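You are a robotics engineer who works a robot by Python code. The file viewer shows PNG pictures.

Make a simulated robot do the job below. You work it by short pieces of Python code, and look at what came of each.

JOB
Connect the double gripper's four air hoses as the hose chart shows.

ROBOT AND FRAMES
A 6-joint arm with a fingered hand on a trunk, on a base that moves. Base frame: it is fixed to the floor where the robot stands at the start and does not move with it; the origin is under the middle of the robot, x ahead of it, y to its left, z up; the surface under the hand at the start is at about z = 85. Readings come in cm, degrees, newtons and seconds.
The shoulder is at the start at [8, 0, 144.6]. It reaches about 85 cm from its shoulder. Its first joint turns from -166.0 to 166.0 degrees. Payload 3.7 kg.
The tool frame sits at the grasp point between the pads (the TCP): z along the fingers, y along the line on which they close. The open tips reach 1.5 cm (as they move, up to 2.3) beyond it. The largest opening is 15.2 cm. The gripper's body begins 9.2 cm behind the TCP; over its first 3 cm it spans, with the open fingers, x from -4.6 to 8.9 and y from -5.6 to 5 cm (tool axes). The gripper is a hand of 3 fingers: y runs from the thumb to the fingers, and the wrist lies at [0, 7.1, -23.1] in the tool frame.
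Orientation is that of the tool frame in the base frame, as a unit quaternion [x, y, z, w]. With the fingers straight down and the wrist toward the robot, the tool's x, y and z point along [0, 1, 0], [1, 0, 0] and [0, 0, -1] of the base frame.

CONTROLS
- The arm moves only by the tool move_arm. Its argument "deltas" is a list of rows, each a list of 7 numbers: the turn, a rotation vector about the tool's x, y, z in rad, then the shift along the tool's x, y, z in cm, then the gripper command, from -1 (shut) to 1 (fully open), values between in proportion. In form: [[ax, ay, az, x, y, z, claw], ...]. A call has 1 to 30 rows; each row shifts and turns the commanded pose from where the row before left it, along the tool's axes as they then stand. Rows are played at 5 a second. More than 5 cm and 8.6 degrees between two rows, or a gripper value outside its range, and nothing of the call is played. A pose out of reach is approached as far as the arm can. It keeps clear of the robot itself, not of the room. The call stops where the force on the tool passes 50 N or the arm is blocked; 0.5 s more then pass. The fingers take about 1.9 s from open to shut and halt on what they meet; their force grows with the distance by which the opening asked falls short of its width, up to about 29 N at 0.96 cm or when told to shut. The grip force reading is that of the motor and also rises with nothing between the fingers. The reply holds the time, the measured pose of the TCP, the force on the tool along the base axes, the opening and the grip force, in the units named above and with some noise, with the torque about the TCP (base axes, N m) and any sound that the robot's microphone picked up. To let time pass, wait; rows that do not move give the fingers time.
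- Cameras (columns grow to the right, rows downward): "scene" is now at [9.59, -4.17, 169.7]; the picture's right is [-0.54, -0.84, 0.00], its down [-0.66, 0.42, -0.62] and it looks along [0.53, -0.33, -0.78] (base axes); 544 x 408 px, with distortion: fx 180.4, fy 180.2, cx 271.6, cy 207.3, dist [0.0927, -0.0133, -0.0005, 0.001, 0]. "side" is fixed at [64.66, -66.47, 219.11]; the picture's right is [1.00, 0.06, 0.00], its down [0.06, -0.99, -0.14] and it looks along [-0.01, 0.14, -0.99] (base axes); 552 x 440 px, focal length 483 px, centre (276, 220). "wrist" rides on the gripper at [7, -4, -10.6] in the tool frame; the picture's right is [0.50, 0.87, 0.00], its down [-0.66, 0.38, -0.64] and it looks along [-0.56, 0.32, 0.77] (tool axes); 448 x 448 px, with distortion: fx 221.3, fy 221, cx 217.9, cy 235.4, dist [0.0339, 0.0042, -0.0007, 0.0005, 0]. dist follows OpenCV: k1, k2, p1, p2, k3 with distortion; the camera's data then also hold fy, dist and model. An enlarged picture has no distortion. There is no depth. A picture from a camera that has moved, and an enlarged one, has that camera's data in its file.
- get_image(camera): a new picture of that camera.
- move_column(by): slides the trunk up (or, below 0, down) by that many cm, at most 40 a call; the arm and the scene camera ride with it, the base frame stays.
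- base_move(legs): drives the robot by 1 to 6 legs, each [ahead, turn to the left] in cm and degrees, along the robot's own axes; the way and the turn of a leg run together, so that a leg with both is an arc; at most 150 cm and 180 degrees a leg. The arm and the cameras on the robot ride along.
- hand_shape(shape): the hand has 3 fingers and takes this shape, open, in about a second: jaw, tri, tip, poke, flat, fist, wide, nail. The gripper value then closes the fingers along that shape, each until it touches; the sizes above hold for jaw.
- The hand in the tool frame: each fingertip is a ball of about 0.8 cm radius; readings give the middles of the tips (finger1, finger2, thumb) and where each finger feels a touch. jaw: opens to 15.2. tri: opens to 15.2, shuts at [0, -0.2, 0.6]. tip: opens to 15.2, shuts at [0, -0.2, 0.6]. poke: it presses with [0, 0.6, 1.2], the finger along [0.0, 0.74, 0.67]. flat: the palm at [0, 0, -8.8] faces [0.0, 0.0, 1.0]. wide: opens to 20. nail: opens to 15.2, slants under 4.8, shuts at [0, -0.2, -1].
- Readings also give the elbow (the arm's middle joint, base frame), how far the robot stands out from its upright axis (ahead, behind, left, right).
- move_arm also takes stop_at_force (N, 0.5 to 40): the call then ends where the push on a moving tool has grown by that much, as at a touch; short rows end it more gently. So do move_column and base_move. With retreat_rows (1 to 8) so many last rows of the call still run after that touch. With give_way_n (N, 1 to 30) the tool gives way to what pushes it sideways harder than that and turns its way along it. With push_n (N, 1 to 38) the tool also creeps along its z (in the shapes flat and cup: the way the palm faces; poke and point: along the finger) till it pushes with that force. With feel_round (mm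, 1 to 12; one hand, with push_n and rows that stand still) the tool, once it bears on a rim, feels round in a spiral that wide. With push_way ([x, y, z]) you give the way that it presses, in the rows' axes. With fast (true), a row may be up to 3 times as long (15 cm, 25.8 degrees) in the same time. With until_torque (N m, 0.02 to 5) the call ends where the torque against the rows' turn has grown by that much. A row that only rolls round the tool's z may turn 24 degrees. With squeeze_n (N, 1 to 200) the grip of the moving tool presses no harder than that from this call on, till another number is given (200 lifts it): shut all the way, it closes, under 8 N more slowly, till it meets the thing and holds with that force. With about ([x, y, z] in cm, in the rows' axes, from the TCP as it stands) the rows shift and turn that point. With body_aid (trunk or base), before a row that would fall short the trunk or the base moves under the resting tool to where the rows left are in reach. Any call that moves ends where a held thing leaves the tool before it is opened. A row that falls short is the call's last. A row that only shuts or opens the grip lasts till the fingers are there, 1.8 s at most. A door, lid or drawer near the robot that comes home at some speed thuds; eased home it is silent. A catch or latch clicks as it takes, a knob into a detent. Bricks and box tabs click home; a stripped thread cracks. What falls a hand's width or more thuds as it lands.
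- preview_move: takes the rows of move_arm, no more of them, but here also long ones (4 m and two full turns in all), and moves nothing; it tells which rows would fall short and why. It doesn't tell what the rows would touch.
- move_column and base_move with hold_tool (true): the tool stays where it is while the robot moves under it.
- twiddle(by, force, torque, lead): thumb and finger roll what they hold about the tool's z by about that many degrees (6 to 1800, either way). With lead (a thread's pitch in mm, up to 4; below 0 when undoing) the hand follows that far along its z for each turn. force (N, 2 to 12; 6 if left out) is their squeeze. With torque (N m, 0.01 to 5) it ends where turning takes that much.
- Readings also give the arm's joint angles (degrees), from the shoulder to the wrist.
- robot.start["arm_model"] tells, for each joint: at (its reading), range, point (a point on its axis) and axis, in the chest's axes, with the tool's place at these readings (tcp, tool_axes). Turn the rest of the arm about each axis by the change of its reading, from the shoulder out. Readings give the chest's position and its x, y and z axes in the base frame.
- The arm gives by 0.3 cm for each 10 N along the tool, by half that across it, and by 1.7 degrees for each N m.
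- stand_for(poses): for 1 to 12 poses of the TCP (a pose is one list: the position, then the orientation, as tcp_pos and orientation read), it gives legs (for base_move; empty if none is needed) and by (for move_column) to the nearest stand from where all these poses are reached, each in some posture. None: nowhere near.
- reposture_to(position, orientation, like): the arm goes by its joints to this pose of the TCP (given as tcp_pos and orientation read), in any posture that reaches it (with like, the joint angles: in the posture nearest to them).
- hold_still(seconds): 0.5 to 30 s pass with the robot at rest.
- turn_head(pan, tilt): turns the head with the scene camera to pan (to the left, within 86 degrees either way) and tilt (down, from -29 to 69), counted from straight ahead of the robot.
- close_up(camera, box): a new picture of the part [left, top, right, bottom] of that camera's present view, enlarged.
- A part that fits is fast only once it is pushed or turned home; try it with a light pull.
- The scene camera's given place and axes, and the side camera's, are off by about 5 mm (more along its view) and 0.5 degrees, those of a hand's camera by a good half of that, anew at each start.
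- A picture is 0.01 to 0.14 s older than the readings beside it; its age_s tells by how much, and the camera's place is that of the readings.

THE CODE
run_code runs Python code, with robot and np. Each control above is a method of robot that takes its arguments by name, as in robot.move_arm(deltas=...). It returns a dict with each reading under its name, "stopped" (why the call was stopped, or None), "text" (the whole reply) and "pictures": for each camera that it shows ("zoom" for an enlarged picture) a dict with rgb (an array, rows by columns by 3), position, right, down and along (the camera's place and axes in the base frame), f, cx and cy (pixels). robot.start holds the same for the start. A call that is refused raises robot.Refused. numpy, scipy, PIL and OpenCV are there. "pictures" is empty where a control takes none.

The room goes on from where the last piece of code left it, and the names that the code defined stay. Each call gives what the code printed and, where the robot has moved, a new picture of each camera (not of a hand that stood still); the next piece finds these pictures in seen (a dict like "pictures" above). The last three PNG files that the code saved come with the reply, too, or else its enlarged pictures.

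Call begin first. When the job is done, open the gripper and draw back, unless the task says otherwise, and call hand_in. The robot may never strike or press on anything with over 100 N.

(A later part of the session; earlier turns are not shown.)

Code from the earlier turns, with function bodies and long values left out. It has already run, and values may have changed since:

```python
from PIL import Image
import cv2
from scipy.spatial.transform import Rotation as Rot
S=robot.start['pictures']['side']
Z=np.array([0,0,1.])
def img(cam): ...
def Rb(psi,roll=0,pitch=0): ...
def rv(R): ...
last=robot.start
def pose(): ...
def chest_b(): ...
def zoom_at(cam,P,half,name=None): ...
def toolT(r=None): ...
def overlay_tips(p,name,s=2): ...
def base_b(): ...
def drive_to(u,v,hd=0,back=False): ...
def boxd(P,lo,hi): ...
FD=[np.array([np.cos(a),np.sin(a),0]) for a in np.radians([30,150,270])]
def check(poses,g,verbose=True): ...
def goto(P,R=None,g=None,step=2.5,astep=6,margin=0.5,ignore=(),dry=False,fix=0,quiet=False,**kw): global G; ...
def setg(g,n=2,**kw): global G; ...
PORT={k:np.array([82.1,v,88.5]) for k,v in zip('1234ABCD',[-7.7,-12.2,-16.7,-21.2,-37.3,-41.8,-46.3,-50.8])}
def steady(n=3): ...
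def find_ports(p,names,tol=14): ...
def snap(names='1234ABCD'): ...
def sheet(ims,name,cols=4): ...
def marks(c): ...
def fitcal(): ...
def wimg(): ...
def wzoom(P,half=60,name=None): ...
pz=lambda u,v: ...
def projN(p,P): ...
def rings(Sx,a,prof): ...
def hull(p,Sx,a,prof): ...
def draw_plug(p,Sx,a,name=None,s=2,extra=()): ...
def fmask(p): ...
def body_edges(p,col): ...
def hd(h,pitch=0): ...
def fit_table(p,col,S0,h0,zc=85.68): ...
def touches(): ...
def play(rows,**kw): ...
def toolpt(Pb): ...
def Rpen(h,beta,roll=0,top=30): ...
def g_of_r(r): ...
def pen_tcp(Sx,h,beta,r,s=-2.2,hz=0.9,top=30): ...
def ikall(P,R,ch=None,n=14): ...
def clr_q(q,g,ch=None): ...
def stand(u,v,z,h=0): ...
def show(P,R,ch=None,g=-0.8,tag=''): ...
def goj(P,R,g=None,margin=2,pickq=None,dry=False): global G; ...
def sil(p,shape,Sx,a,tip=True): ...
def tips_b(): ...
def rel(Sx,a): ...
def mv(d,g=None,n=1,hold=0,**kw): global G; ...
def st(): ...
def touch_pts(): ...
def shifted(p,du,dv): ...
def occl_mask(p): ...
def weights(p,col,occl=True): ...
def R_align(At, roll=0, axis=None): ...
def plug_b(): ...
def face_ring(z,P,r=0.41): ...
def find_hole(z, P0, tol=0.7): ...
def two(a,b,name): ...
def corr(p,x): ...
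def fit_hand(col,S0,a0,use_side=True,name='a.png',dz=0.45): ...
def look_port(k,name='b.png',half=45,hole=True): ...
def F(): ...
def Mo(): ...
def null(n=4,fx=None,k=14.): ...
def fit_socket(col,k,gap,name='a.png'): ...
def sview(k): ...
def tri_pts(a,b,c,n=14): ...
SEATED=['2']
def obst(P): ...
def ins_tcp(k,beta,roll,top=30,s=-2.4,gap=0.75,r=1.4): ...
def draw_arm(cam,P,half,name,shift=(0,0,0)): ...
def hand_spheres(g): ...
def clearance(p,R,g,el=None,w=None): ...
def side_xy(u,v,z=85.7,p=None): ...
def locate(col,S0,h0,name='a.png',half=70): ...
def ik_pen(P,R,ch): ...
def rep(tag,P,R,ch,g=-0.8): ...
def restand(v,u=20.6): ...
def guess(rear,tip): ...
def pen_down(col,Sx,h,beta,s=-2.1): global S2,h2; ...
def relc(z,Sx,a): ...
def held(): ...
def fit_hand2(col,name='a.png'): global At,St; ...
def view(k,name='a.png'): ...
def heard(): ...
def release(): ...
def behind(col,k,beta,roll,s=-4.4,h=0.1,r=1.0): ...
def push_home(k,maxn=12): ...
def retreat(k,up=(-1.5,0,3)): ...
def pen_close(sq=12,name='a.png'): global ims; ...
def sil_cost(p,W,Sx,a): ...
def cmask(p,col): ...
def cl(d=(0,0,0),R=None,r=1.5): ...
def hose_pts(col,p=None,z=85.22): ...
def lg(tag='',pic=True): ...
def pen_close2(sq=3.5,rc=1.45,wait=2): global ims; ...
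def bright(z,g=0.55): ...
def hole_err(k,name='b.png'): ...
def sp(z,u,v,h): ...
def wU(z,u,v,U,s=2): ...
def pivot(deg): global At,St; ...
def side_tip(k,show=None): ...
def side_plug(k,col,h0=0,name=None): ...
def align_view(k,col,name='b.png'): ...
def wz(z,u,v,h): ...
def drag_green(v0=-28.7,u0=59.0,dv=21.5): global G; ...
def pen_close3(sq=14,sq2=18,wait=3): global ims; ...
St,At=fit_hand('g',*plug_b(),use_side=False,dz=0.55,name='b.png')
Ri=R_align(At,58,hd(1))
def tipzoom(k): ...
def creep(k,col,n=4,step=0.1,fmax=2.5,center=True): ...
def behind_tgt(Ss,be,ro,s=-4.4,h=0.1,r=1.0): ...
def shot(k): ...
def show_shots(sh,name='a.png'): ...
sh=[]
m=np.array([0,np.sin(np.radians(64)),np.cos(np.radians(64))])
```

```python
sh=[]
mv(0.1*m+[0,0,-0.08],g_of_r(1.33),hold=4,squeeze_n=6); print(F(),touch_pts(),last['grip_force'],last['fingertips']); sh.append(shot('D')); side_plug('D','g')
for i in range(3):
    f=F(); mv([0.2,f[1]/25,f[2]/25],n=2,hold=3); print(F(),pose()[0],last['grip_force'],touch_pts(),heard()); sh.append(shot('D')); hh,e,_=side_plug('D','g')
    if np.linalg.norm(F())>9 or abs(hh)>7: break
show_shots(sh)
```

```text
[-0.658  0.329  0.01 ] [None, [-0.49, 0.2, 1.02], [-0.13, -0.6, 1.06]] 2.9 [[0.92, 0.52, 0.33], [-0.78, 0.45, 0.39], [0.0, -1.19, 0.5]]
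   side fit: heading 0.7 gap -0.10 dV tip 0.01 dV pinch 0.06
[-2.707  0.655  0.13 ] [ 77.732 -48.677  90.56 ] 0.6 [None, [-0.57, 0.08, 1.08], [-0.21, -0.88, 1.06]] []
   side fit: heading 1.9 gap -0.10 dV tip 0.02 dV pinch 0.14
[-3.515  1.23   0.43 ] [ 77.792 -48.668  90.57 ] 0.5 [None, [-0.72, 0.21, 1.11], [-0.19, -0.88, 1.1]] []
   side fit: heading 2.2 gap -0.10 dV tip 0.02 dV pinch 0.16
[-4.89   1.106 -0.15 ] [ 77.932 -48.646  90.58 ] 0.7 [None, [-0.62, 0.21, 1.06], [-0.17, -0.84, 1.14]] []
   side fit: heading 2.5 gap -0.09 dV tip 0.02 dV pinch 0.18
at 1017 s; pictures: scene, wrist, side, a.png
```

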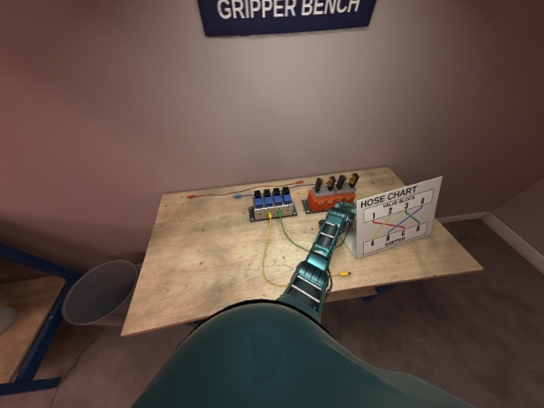

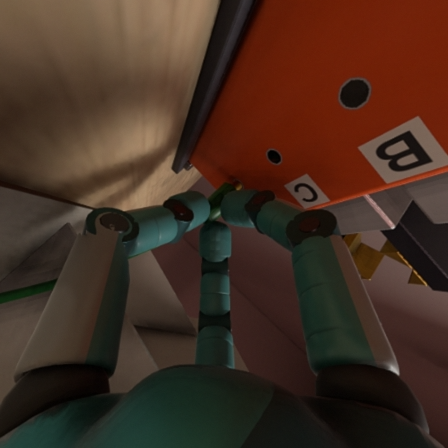

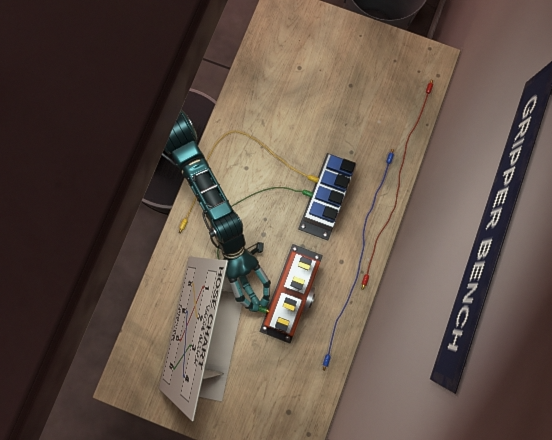

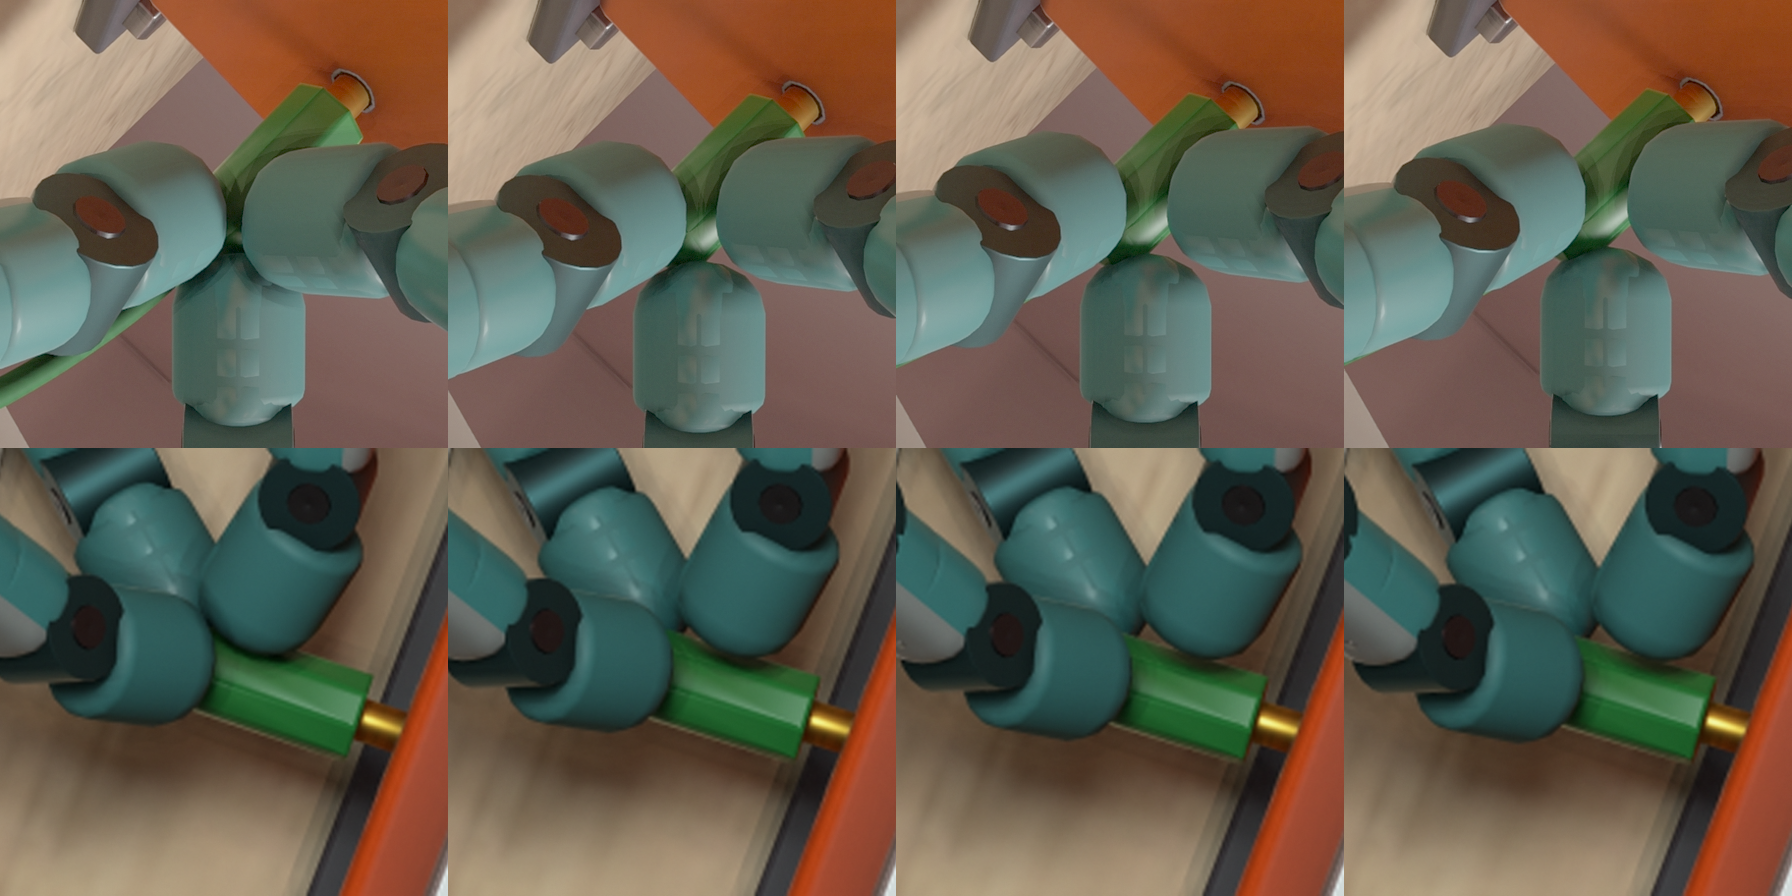

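```python
sh=[]
for i in range(4):
    f=F(); mv([0.25,f[1]/25,f[2]/25],n=2,hold=3,squeeze_n=12); print(F(),pose()[0],last['grip_force'],touch_pts(),heard()); sh.append(shot('D')); hh,e,_=side_plug('D','g')
    if np.linalg.norm(F())>26 or abs(hh)>7 or heard(): break
show_shots(sh)
```

```text
[-5.761  2.186  0.59 ] [ 78.094 -48.595  90.52 ] 1.1 [None, [-0.89, 0.1, 1.12], [-0.25, -0.99, 1.14]] []
   side fit: heading 2.7 gap -0.07 dV tip 0.02 dV pinch 0.19
[-2.492  2.554  0.34 ] [ 78.629 -48.429  90.5  ] 0.7 [None, [-1.13, -0.04, 0.93], [-0.4, -1.08, 1.06]] []
   side fit: heading 3.6 gap -0.39 dV tip 0.01 dV pinch 0.24
[-2.179  2.222  0.   ] [ 78.786 -48.463  90.6  ] 1.0 [None, [-1.1, 0.05, 0.97], [-0.48, -1.13, 1.01]] []
   side fit: heading 3.3 gap -0.65 dV tip 0.00 dV pinch 0.21
[-2.999  1.862 -0.07 ] [ 79.029 -48.335  90.79 ] 0.4 [[3.14, 1.84, -0.31], [-1.13, 0.08, 0.99], [-0.47, -1.16, 1.07]] []
   side fit: heading 2.0 gap -0.66 dV tip 0.02 dV pinch 0.14
at 1021 s; pictures: scene, wrist, side, a.png
```

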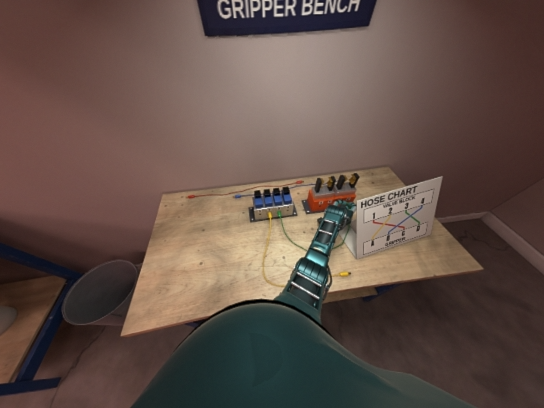

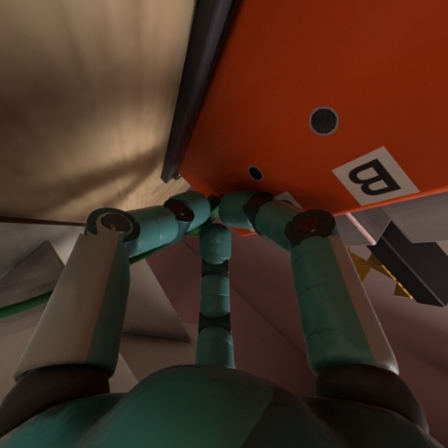

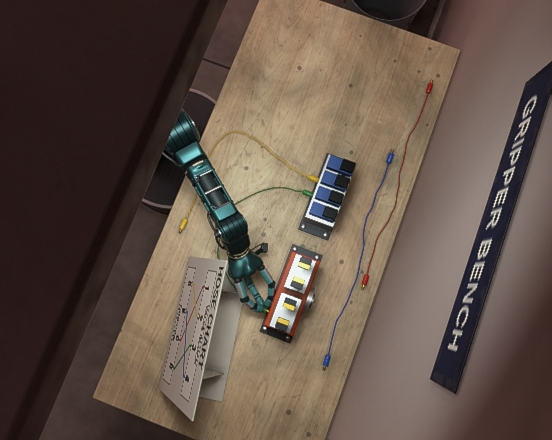

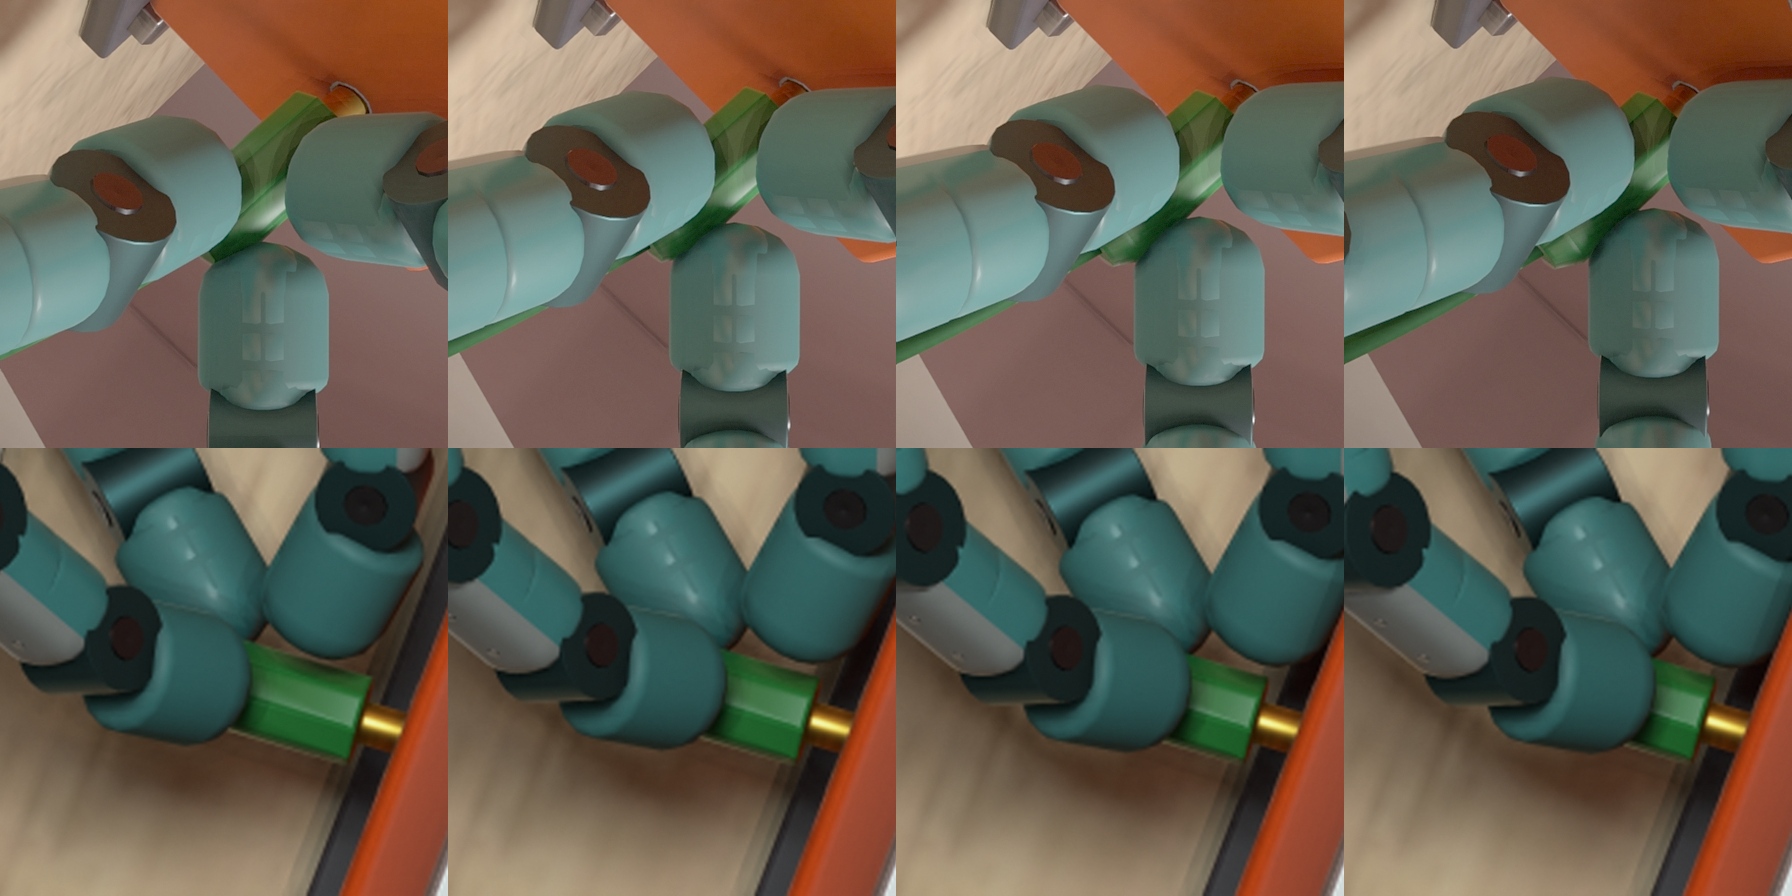

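```python
mv([-0.5,0,0],g_of_r(1.8),n=2,hold=2); print(F(),touch_pts())
mv([-1.3,-0.1,0],g_of_r(2.0),n=4,hold=2); print(F(),touch_pts()); steady(2)
Sin=np.array([78.1,-48.55,90.87])+Ri@St; tipin=Sin+1.41*(Ri@At); print('entry tip in arm frame',tipin)
AX=np.array([81.35-0.05,tipin[1],tipin[2]])
def tips_rel(AX,gap,ro):
    p,R=pose(); T=p+np.array(last['fingertips'])@R.T-(AX-[gap,0,0]); m=np.array([0,np.sin(np.radians(ro)),np.cos(np.radians(ro))]); w=np.array([0,-m[2],m[1]])
    return np.array([T[:,0],T@m,T@w]).T.round(2).tolist()
print(pose()[0],'along,m,w',tips_rel(AX,0.75,64))
R=pose()[1]
for nm,P,r in (('run1',[76.245,-48.982,90.65],1.0),('run2',[77.732,-48.677,90.56],1.33)):
    T=np.array(P)+np.array([d*r+[0,0,0.6] for d in FD])@R.T-(AX-[0.75,0,0]); w=np.array([0,-m[2],m[1]]); print(nm,np.array([T[:,0],T@m,T@w]).T.round(2).tolist())
show_shots([shot('D')])
```

```text
[-0.37   0.147  0.29 ] [[3.65, 2.13, -0.35], None, None]
[-0.097  0.075  0.34 ] [None, None, None]
entry tip in arm frame [ 81.62  -49.818  90.25 ]
[ 77.466 -48.529  90.65 ] along,m,w [[-1.11, 2.17, -0.2], [-3.37, 0.19, 1.52], [-3.39, 0.21, -1.96]]
run1 [[-3.16, 1.16, -0.01], [-4.27, 0.15, 0.86], [-4.27, 0.15, -0.87]]
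run2 [[-1.43, 1.62, -0.22], [-2.9, 0.27, 0.93], [-2.9, 0.27, -1.37]]
at 1024 s; pictures: scene, wrist, side, a.png
```

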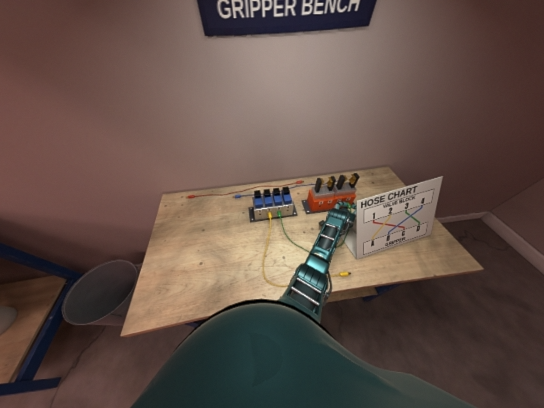

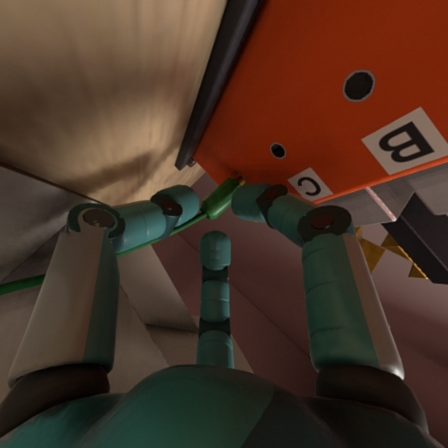

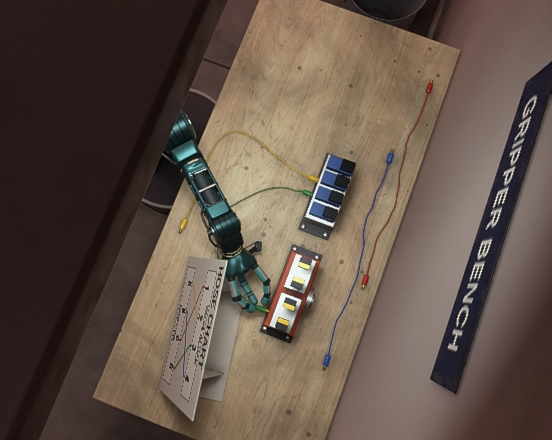

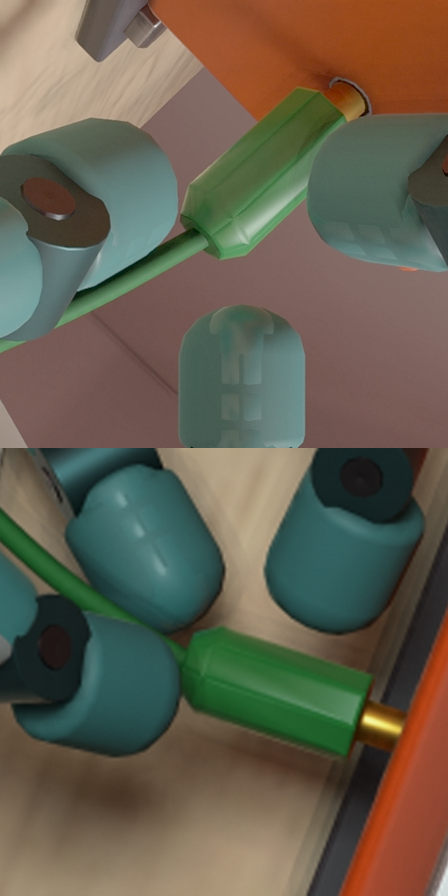

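```python
sh=[]
mv([-0.4,0,0],g_of_r(2.25),n=1,hold=2); cl(-0.62*m+[0,0,0.2],r=2.25)
mv(-0.62*m+0.2*np.array([0,-m[2],m[1]]),n=4,hold=2,stop_at_force=3); print(F(),touch_pts(),tips_rel(AX,0.75,64)); sh.append(shot('D'))
mv([0,0,0],-1,hold=8,squeeze_n=6); print(F(),touch_pts(),last['grip_force'],last['fingertips'],tips_rel(AX,0.75,64)); sh.append(shot('D')); side_plug('D','g')
show_shots(sh)
```

```text
clear [ 0.  -0.6 -0.1] 0.01 {'table': (1.3, 10), 'grip': (1.8, 1), 'chart': (1.3, 13), 'rib': (1.4, 10)}
[ 0.131  0.386 -0.07 ] [None, None, None] [[-1.37, 1.76, -0.26], [-4.03, -0.51, 1.72], [-4.0, -0.53, -2.2]]
[-0.488  1.398  0.25 ] [[0.98, 0.23, 1.44], None, None] 4.6 [[0.96, 0.56, 0.51], [-0.55, 0.34, 0.69], [-0.03, -0.88, 0.68]] [[-2.51, 1.13, 0.05], [-3.43, 0.04, 0.62], [-3.55, -0.06, -0.7]]
   side fit: heading 4.1 gap -0.11 dV tip 0.01 dV pinch 0.27
at 1030 s; pictures: scene, wrist, side, a.png
```

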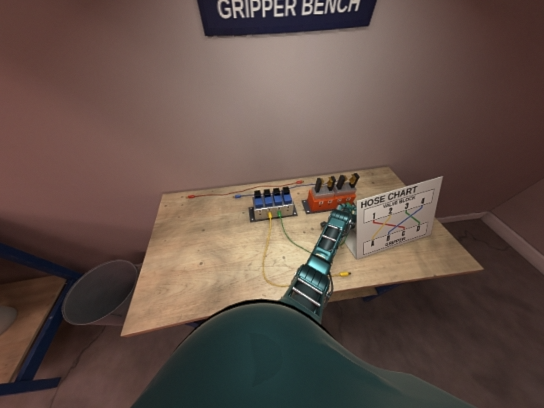

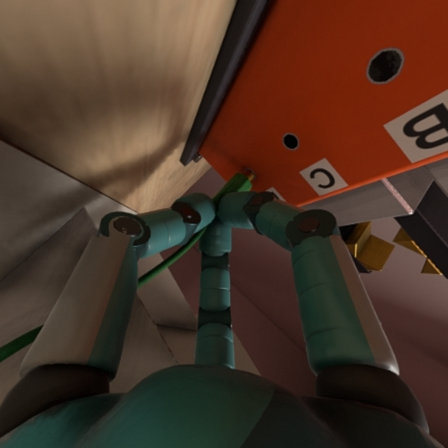

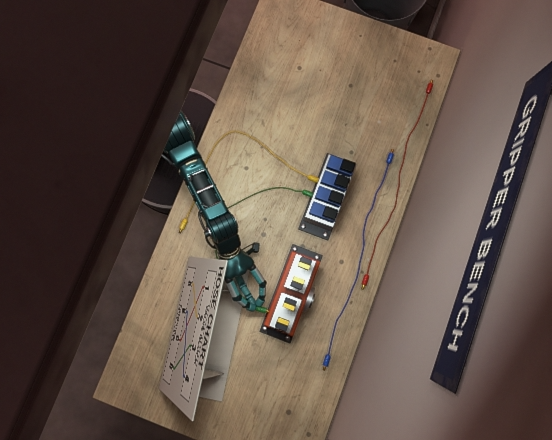

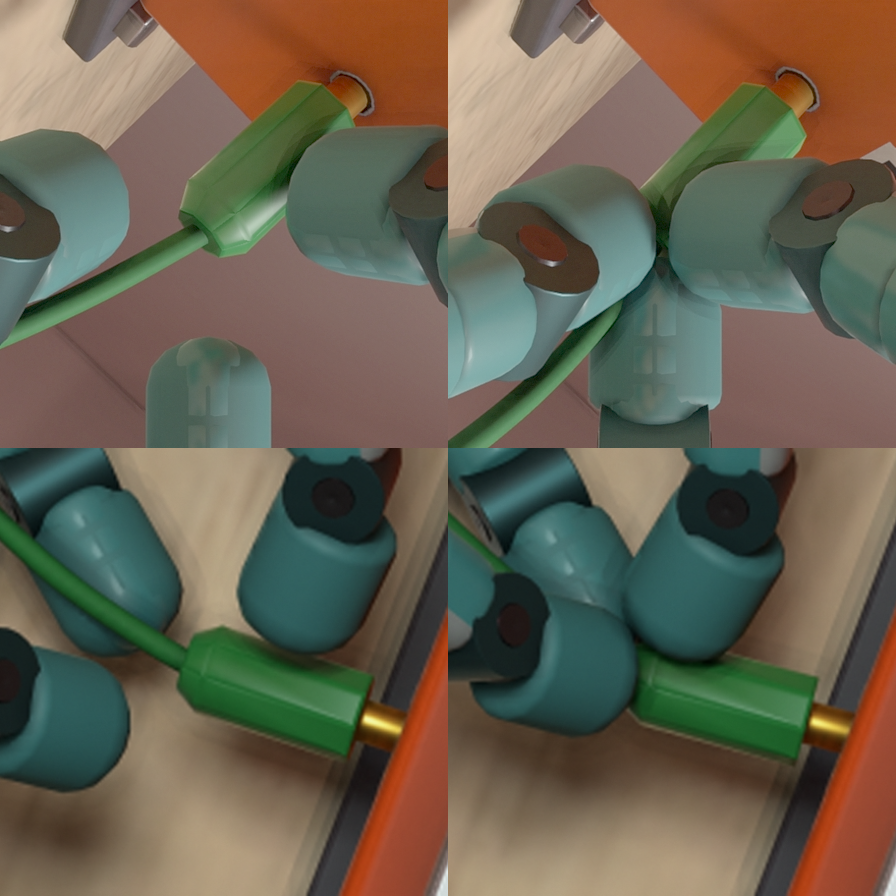

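```python
sh=[]
for i in range(4):
    f=F(); mv([0.25,f[1]/30,f[2]/30],n=2,hold=3,squeeze_n=10); print(F(),pose()[0],last['grip_force'],touch_pts(),heard()); sh.append(shot('D')); hh,e,_=side_plug('D','g')
    if np.linalg.norm(F())>26 or abs(hh)>8 or heard(): break
show_shots(sh)
```

```text
[-2.47   1.472  0.57 ] [ 76.931 -49.031  90.5  ] 4.8 [[0.96, 0.19, 1.4], [-0.04, 0.38, 1.19], None] []
   side fit: heading 4.6 gap -0.11 dV tip 0.01 dV pinch 0.30
[-5.887  1.717  0.   ] [ 77.083 -49.015  90.53 ] 4.9 [[0.86, 0.31, 1.37], [-0.19, 0.44, 1.2], None] []
   side fit: heading 3.6 gap -0.12 dV tip 0.02 dV pinch 0.25
[-9.213  1.938  1.24 ] [ 77.134 -49.01   90.49 ] 4.8 [[0.84, 0.22, 1.34], [-0.19, 0.26, 1.09], [0.1, -0.37, 1.21]] []
   side fit: heading 4.1 gap -0.12 dV tip 0.01 dV pinch 0.27
[-12.552   2.333   0.75 ] [ 77.156 -48.982  90.61 ] 5.3 [[0.69, 0.3, 1.38], [-0.3, 0.33, 1.24], [0.05, -0.48, 1.25]] []
   side fit: heading 4.4 gap -0.13 dV tip 0.01 dV pinch 0.29
at 1034 s; pictures: scene, wrist, side, a.png
```

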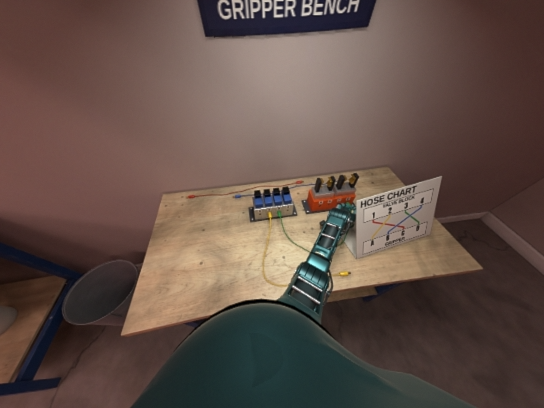

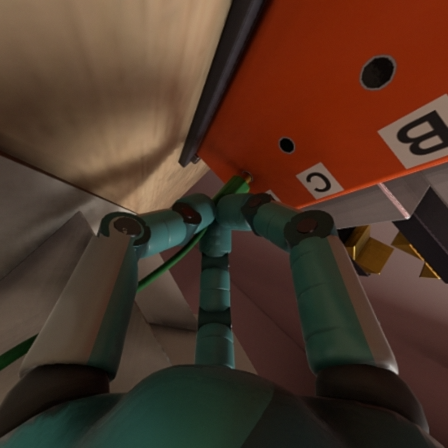

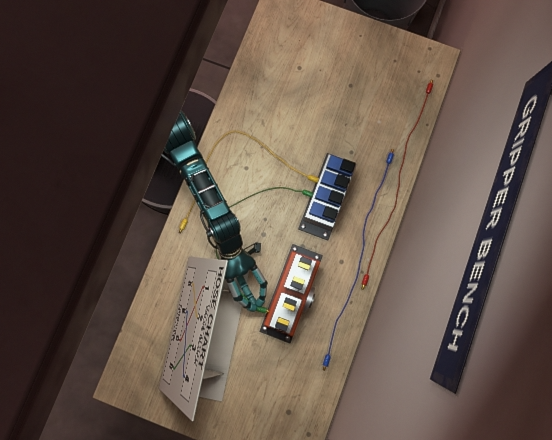

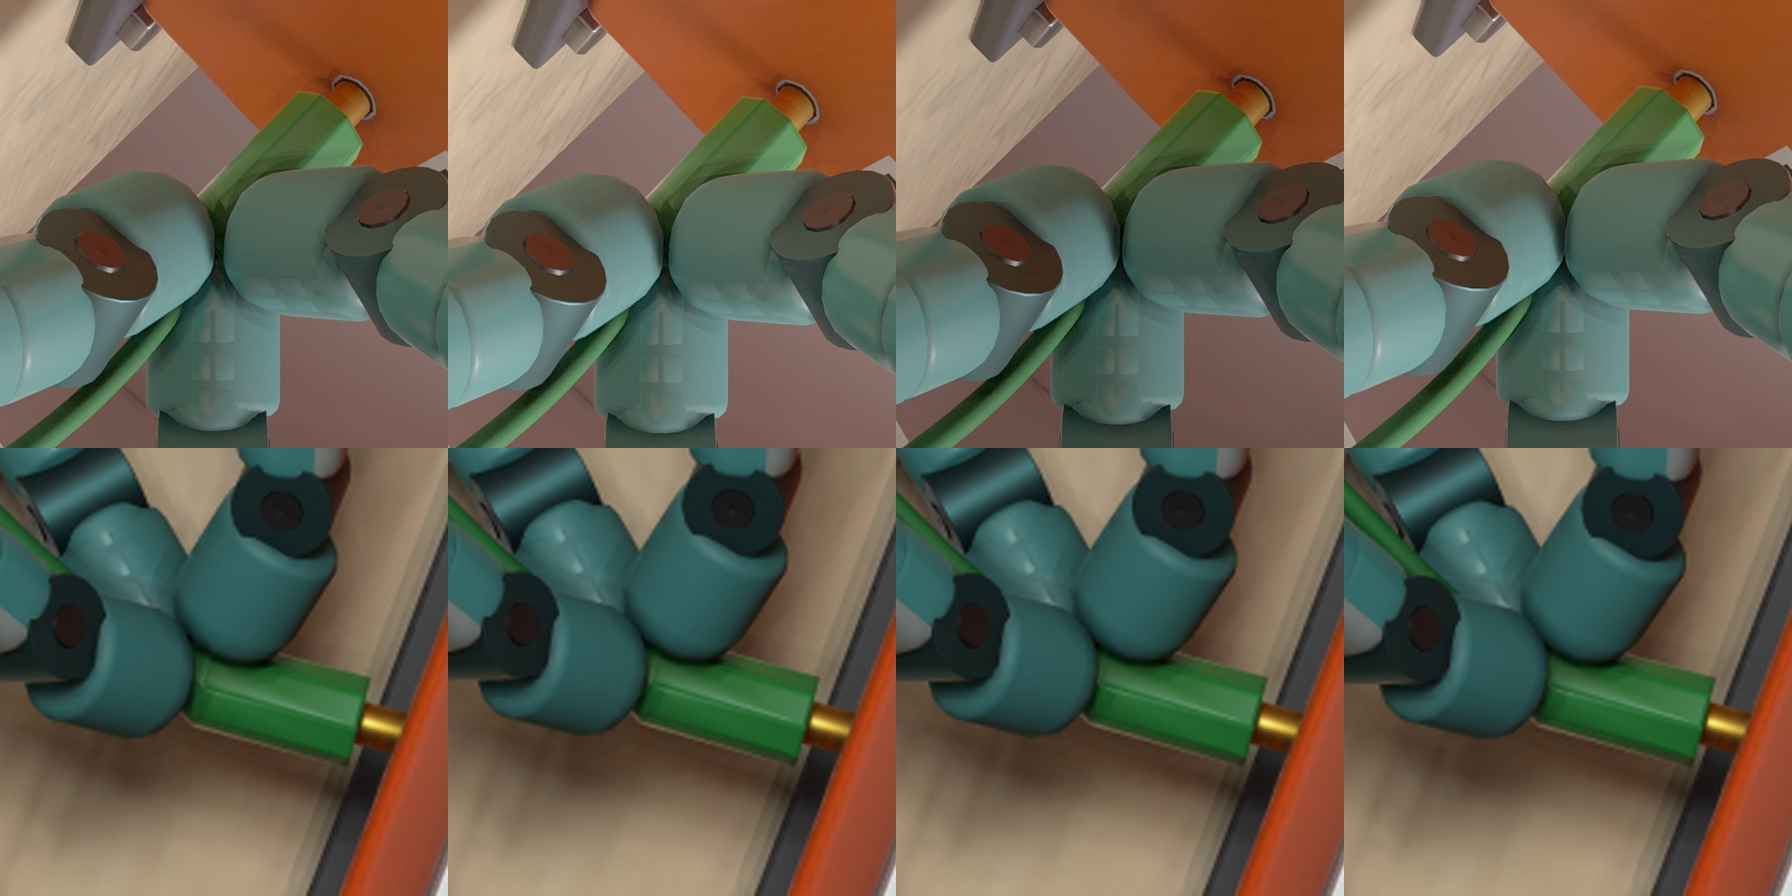

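```python
sh=[]; snapped=False
for i in range(8):
    f=F(); mv([0.25,f[1]/22,f[2]/22],n=2,hold=3); hr=heard(); print(F(),pose()[0],last['grip_force'],[t is not None for t in touch_pts()],hr); sh.append(shot('D')); hh,e,_=side_plug('D','g')
    snapped|=bool(hr)
    if (snapped and F()[0]<-22) or F()[0]<-34 or abs(hh)>8: break
show_shots(sh)
```

```text
[-14.787   1.438   0.8  ] [ 77.177 -48.912  90.59 ] 4.8 [True, True, True] []
   side fit: heading 3.2 gap -0.12 dV tip 0.03 dV pinch 0.23
[-16.1     1.856   1.2  ] [ 77.481 -48.744  90.57 ] 4.5 [True, True, True] []
   side fit: heading 1.4 gap -0.12 dV tip 0.01 dV pinch 0.10
[-13.313   1.415   0.14 ] [ 77.805 -48.675  90.61 ] 4.9 [True, True, True] ['heard: snap']
   side fit: heading -8.9 gap -0.16 dV tip 0.35 dV pinch -0.21
at 1038 s; pictures: scene, wrist, side, a.png
```

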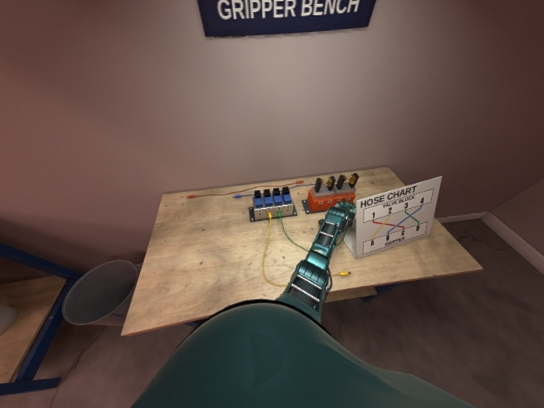

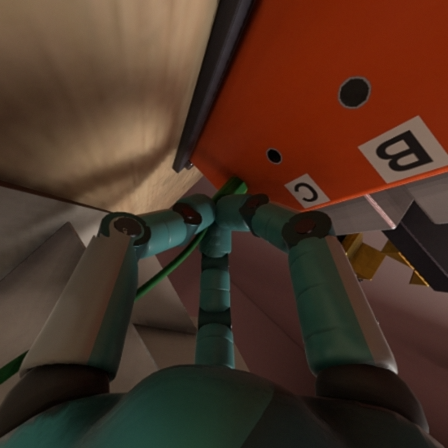

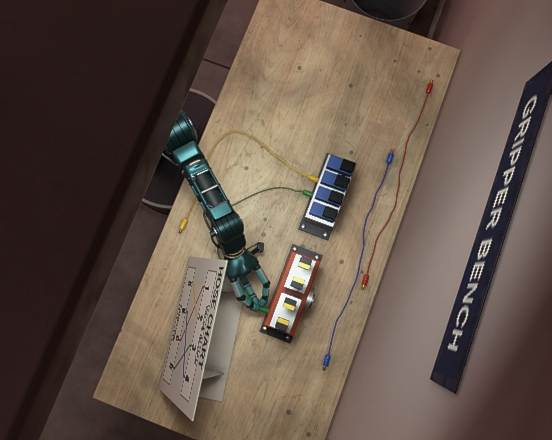

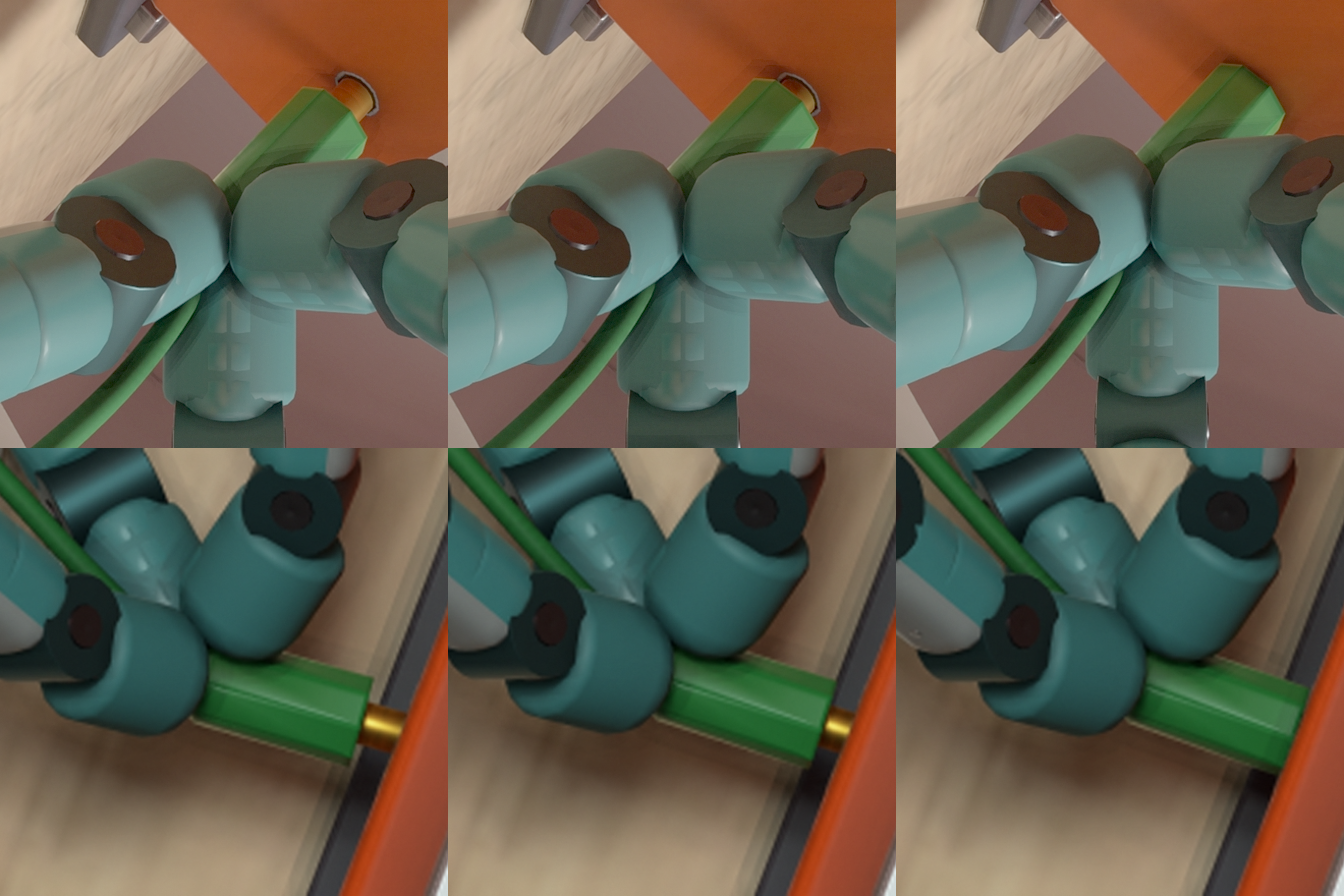

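```python
for i in range(3):
    f=F(); mv([0.25,f[1]/22,f[2]/22],n=2,hold=3); print(F(),heard())
    if F()[0]<-21: break
SEATED.append('D')
mv([-1.3,0,0],n=5,hold=1); print(F())
mv([-0.3,0,0],g_of_r(2.2),hold=3); print(F(),touch_pts())
mv([0.2,1.8,0.6],n=4,hold=1,stop_at_force=4); print(F(),touch_pts()); s1=shot('D')
p,R=pose(); goto(p+[0,6,0.8],ignore=('table',),margin=0.3,quiet=True,step=1,stop_at_force=4); print(F()); s2=shot('D')
show_shots([s1,s2])
```

```text
[-16.625   1.86    0.45 ] []
[-19.565   1.447   0.58 ] []
[-21.992   2.713   1.49 ] []
[-4.033 -0.837 -0.6  ]
[-0.093 -0.375 -0.06 ] [None, None, None]
[ 0.596 -0.233 -0.5  ] [None, None, None]
[0.025 1.265 0.   ]
at 1047 s; pictures: scene, wrist, side, a.png
```

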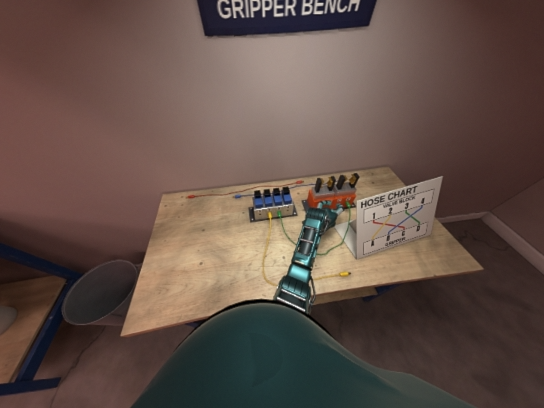

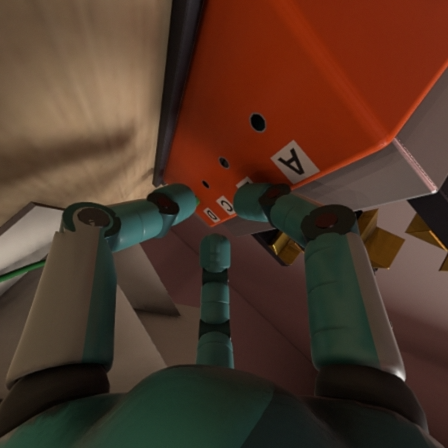

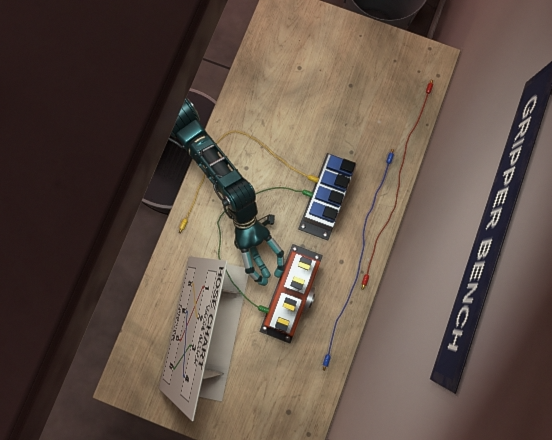

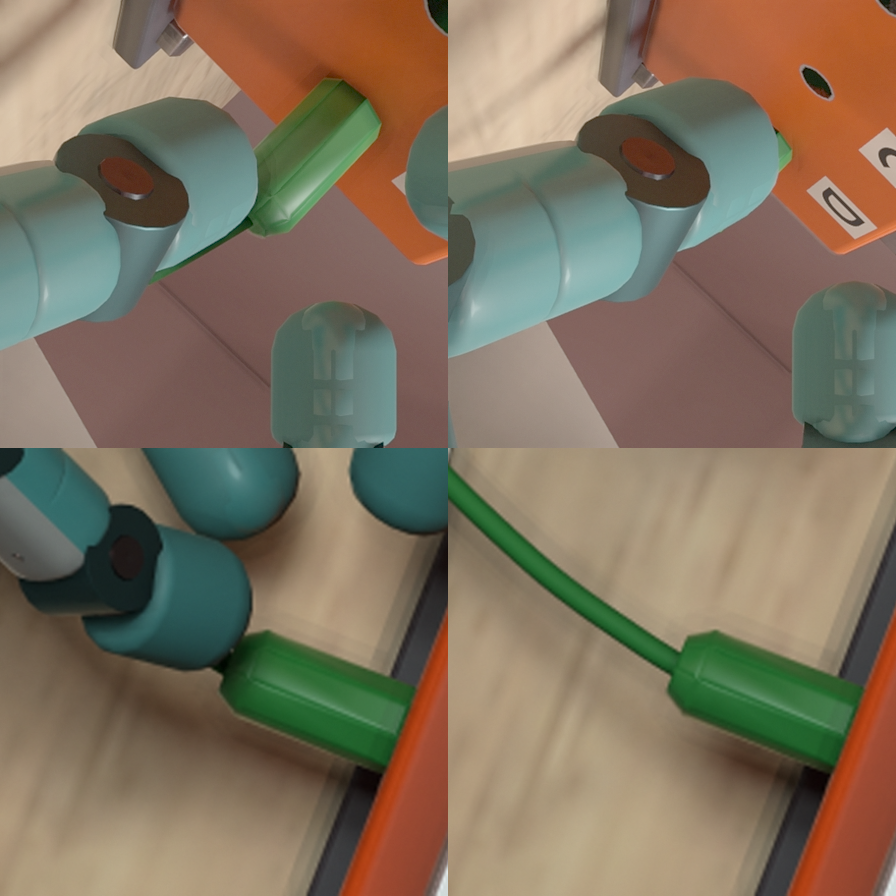

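```python
p,R=pose(); goto(p+[-3,9,7],ignore=('table',),margin=0.3,quiet=True); goto(p+[-5,16,10],quiet=True)
s0=robot.start['pictures']['side'] if 'pictures' in robot.start else S; s1=img('side')
f=lambda im: cv2.resize(im[245:430,150:270],None,fx=5,fy=5,interpolation=cv2.INTER_CUBIC)
Image.fromarray(np.hstack([f(s0['rgb']),f(s1['rgb'])])).save('a.png')
```

```text
at 1050 s; pictures: scene, wrist, side, a.png
```

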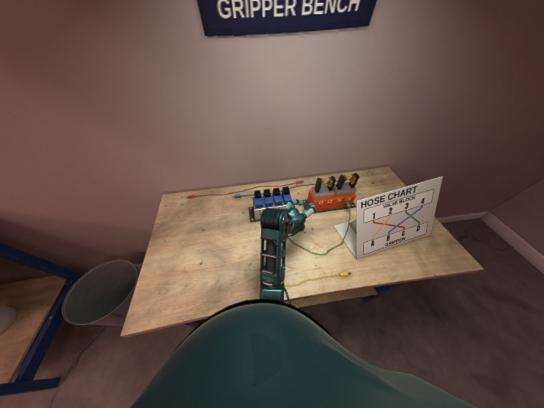

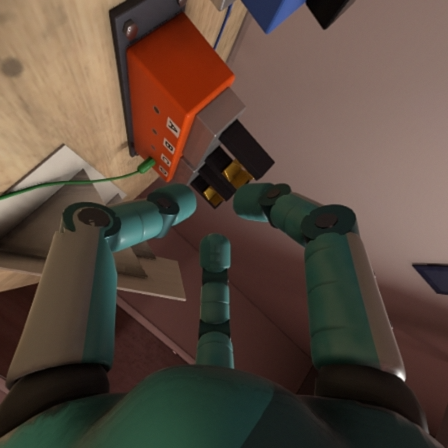

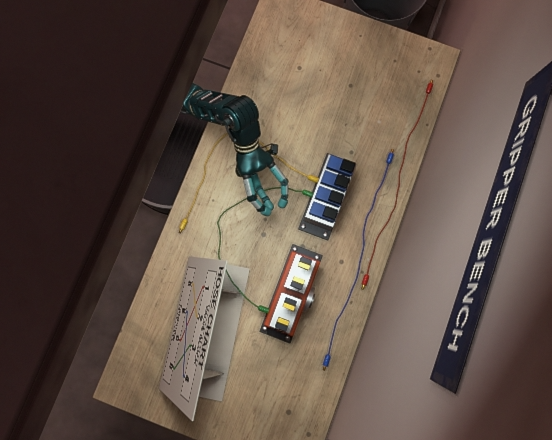

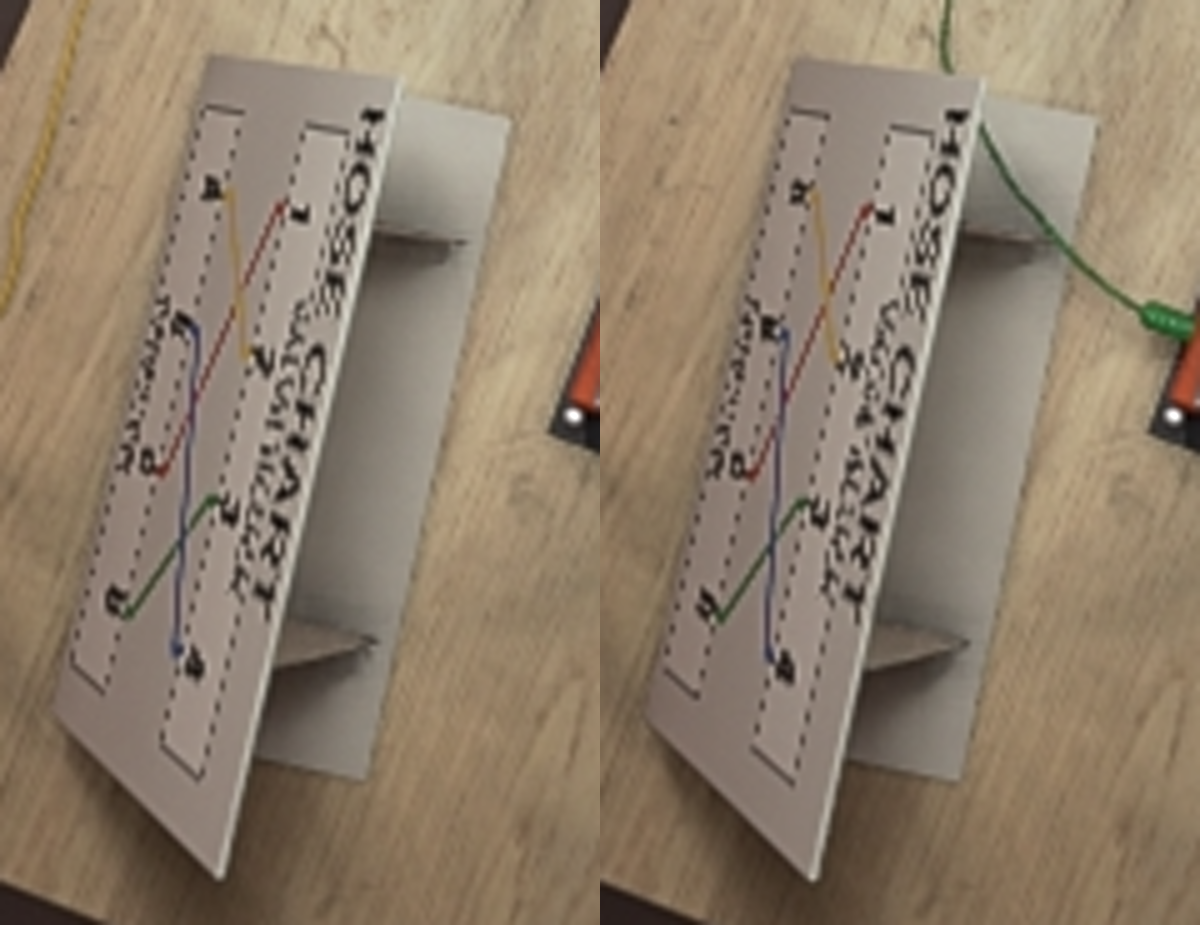

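```python
_obst0=obst
def obst(P):
    o=_obst0(P); o2=_obst0(P-np.array([-0.9,-0.15,0])); o['chart']=np.minimum(o['chart'],o2['chart']); o['rib']=o['rib']-0.5
    return o
z=zoom_at('side',[100,20,86],35,'a.png')
Sx,h=guess((428.5,93.5),(432,79)); print(base_b(),chest_b()[0])
for cz in (113,118):
  for tilt in (15,20):
    ch=stand(20.7,16,cz); show(np.array([Sx[0]-0.3,Sx[1]-1.5,85.3]),Rb(h-2,tilt),ch,g=g_of_r(2.75),tag=str((cz,tilt)))
```

```text
guess [102.266  27.469  85.68 ] 95.27055754850639
(array([20.772, -3.302]), np.float64(0.3000000000000007)) [ 20.681  -3.414 133.49 ]
(113, 15) none
(113, 20) [  -9.   69.    0.   30.   -8.  -39. -171.] {'table': (-0.8, 0), 'wall': (2.2, 10)}
(118, 15) none
(118, 20) none
at 1050 s; pictures: a.png
```

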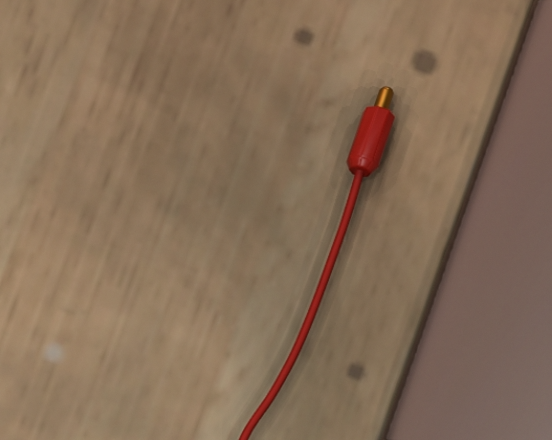

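```python
def Rtilt(psi,tilt,hdg=0):
    ax=np.cross(hd(hdg),Z); return Rot.from_rotvec(np.radians(tilt)*ax).as_matrix()@Rb(psi)
print(Rtilt(90,20)[:,2],Rb(90,20)[:,2])
for cz in (113,120):
  ch=stand(20.7,16,cz)
  for psi in (60,70,120):
    for tilt in (22,27,32):
      show(np.array([103.6,22,86.5]),Rtilt(psi,tilt,4),ch,g=g_of_r(0.9),tag=str((cz,psi,tilt)))
```

```text
[ 0.342  0.    -0.94 ] [ 0.342 -0.    -0.94 ]
(113, 60, 22) none
(113, 60, 27) [  -9.   70.    0.   28.  -38.  -43. -121.] {'table': (-0.2, 0), 'wall': (2.5, 9)}
(113, 60, 27) [ -9.  70.   0.  28. 142.  43.  59.] {'table': (-0.2, 0), 'wall': (2.5, 9)}
(113, 60, 32) [  -9.   62.    0.   41.  -38.  -44. -121.] {'table': (-0.2, 0), 'wall': (2.7, 9)}
(113, 60, 32) [ -9.  62.   0.  41. 142.  44.  59.] {'table': (-0.2, 0), 'wall': (2.7, 9)}
(113, 70, 22) none
(113, 70, 27) [  -8.   66.    0.   35.  -29.  -41. -137.] {'table': (-0.2, 0), 'wall': (2.3, 10)}
(113, 70, 27) [ -8.  66.   0.  35. 151.  41.  43.] {'table': (-0.2, 0), 'wall': (2.3, 10)}
(113, 70, 32) [  -8.   60.    0.   45.  -30.  -40. -136.] {'table': (-0.2, 0), 'wall': (2.5, 9)}
(113, 70, 32) [ -8.  60.   0.  45. 150.  40.  44.] {'table': (-0.2, 0), 'wall': (2.5, 9)}
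(113, 120, 22) none
(113, 120, 27) [  -2.   66.    0.   34. -151.   41.  -44.] {'table': (-0.2, 4), 'wall': (1.4, 15)}
(113, 120, 27) [ -2.  66.   0.  35.  29. -41. 136.] {'table': (-0.2, 4), 'wall': (1.4, 15)}
(113, 120, 32) [  -2.   60.    0.   45. -151.   40.  -45.] {'table': (-0.2, 4), 'wall': (2.6, 15)}
(113, 120, 32) [ -2.  60.   0.  45.  29. -40. 135.] {'table': (-0.2, 4), 'wall': (2.6, 15)}
(120, 60, 22) none
(120, 60, 27) none
(120, 60, 32) [  -9.   65.    0.   21.  -55.  -31. -100.] {'table': (-0.2, 0), 'wall': (2.7, 9)}
(120, 60, 32) [ -9.  65.   0.  21. 125.  31.  80.] {'table': (-0.2, 0), 'wall': (2.7, 9)}
(120, 70, 22) none
(120, 70, 27) none
(120, 70, 32) [  -8.   60.    0.   30.  -43.  -28. -120.] {'table': (-0.2, 0), 'wall': (2.5, 9)}
(120, 70, 32) [ -8.  60.   0.  30. 137.  28.  60.] {'table': (-0.2, 0), 'wall': (2.5, 9)}
(120, 120, 22) none
(120, 120, 27) none
(120, 120, 32) [  -2.   60.    0.   30. -137.   28.  -61.] {'table': (-0.2, 4), 'wall': (2.6, 15)}
(120, 120, 32) [ -2.  60.   0.  30.  43. -28. 119.] {'table': (-0.2, 4), 'wall': (2.6, 15)}
at 1050 s; pictures: none, as the robot has not moved
```

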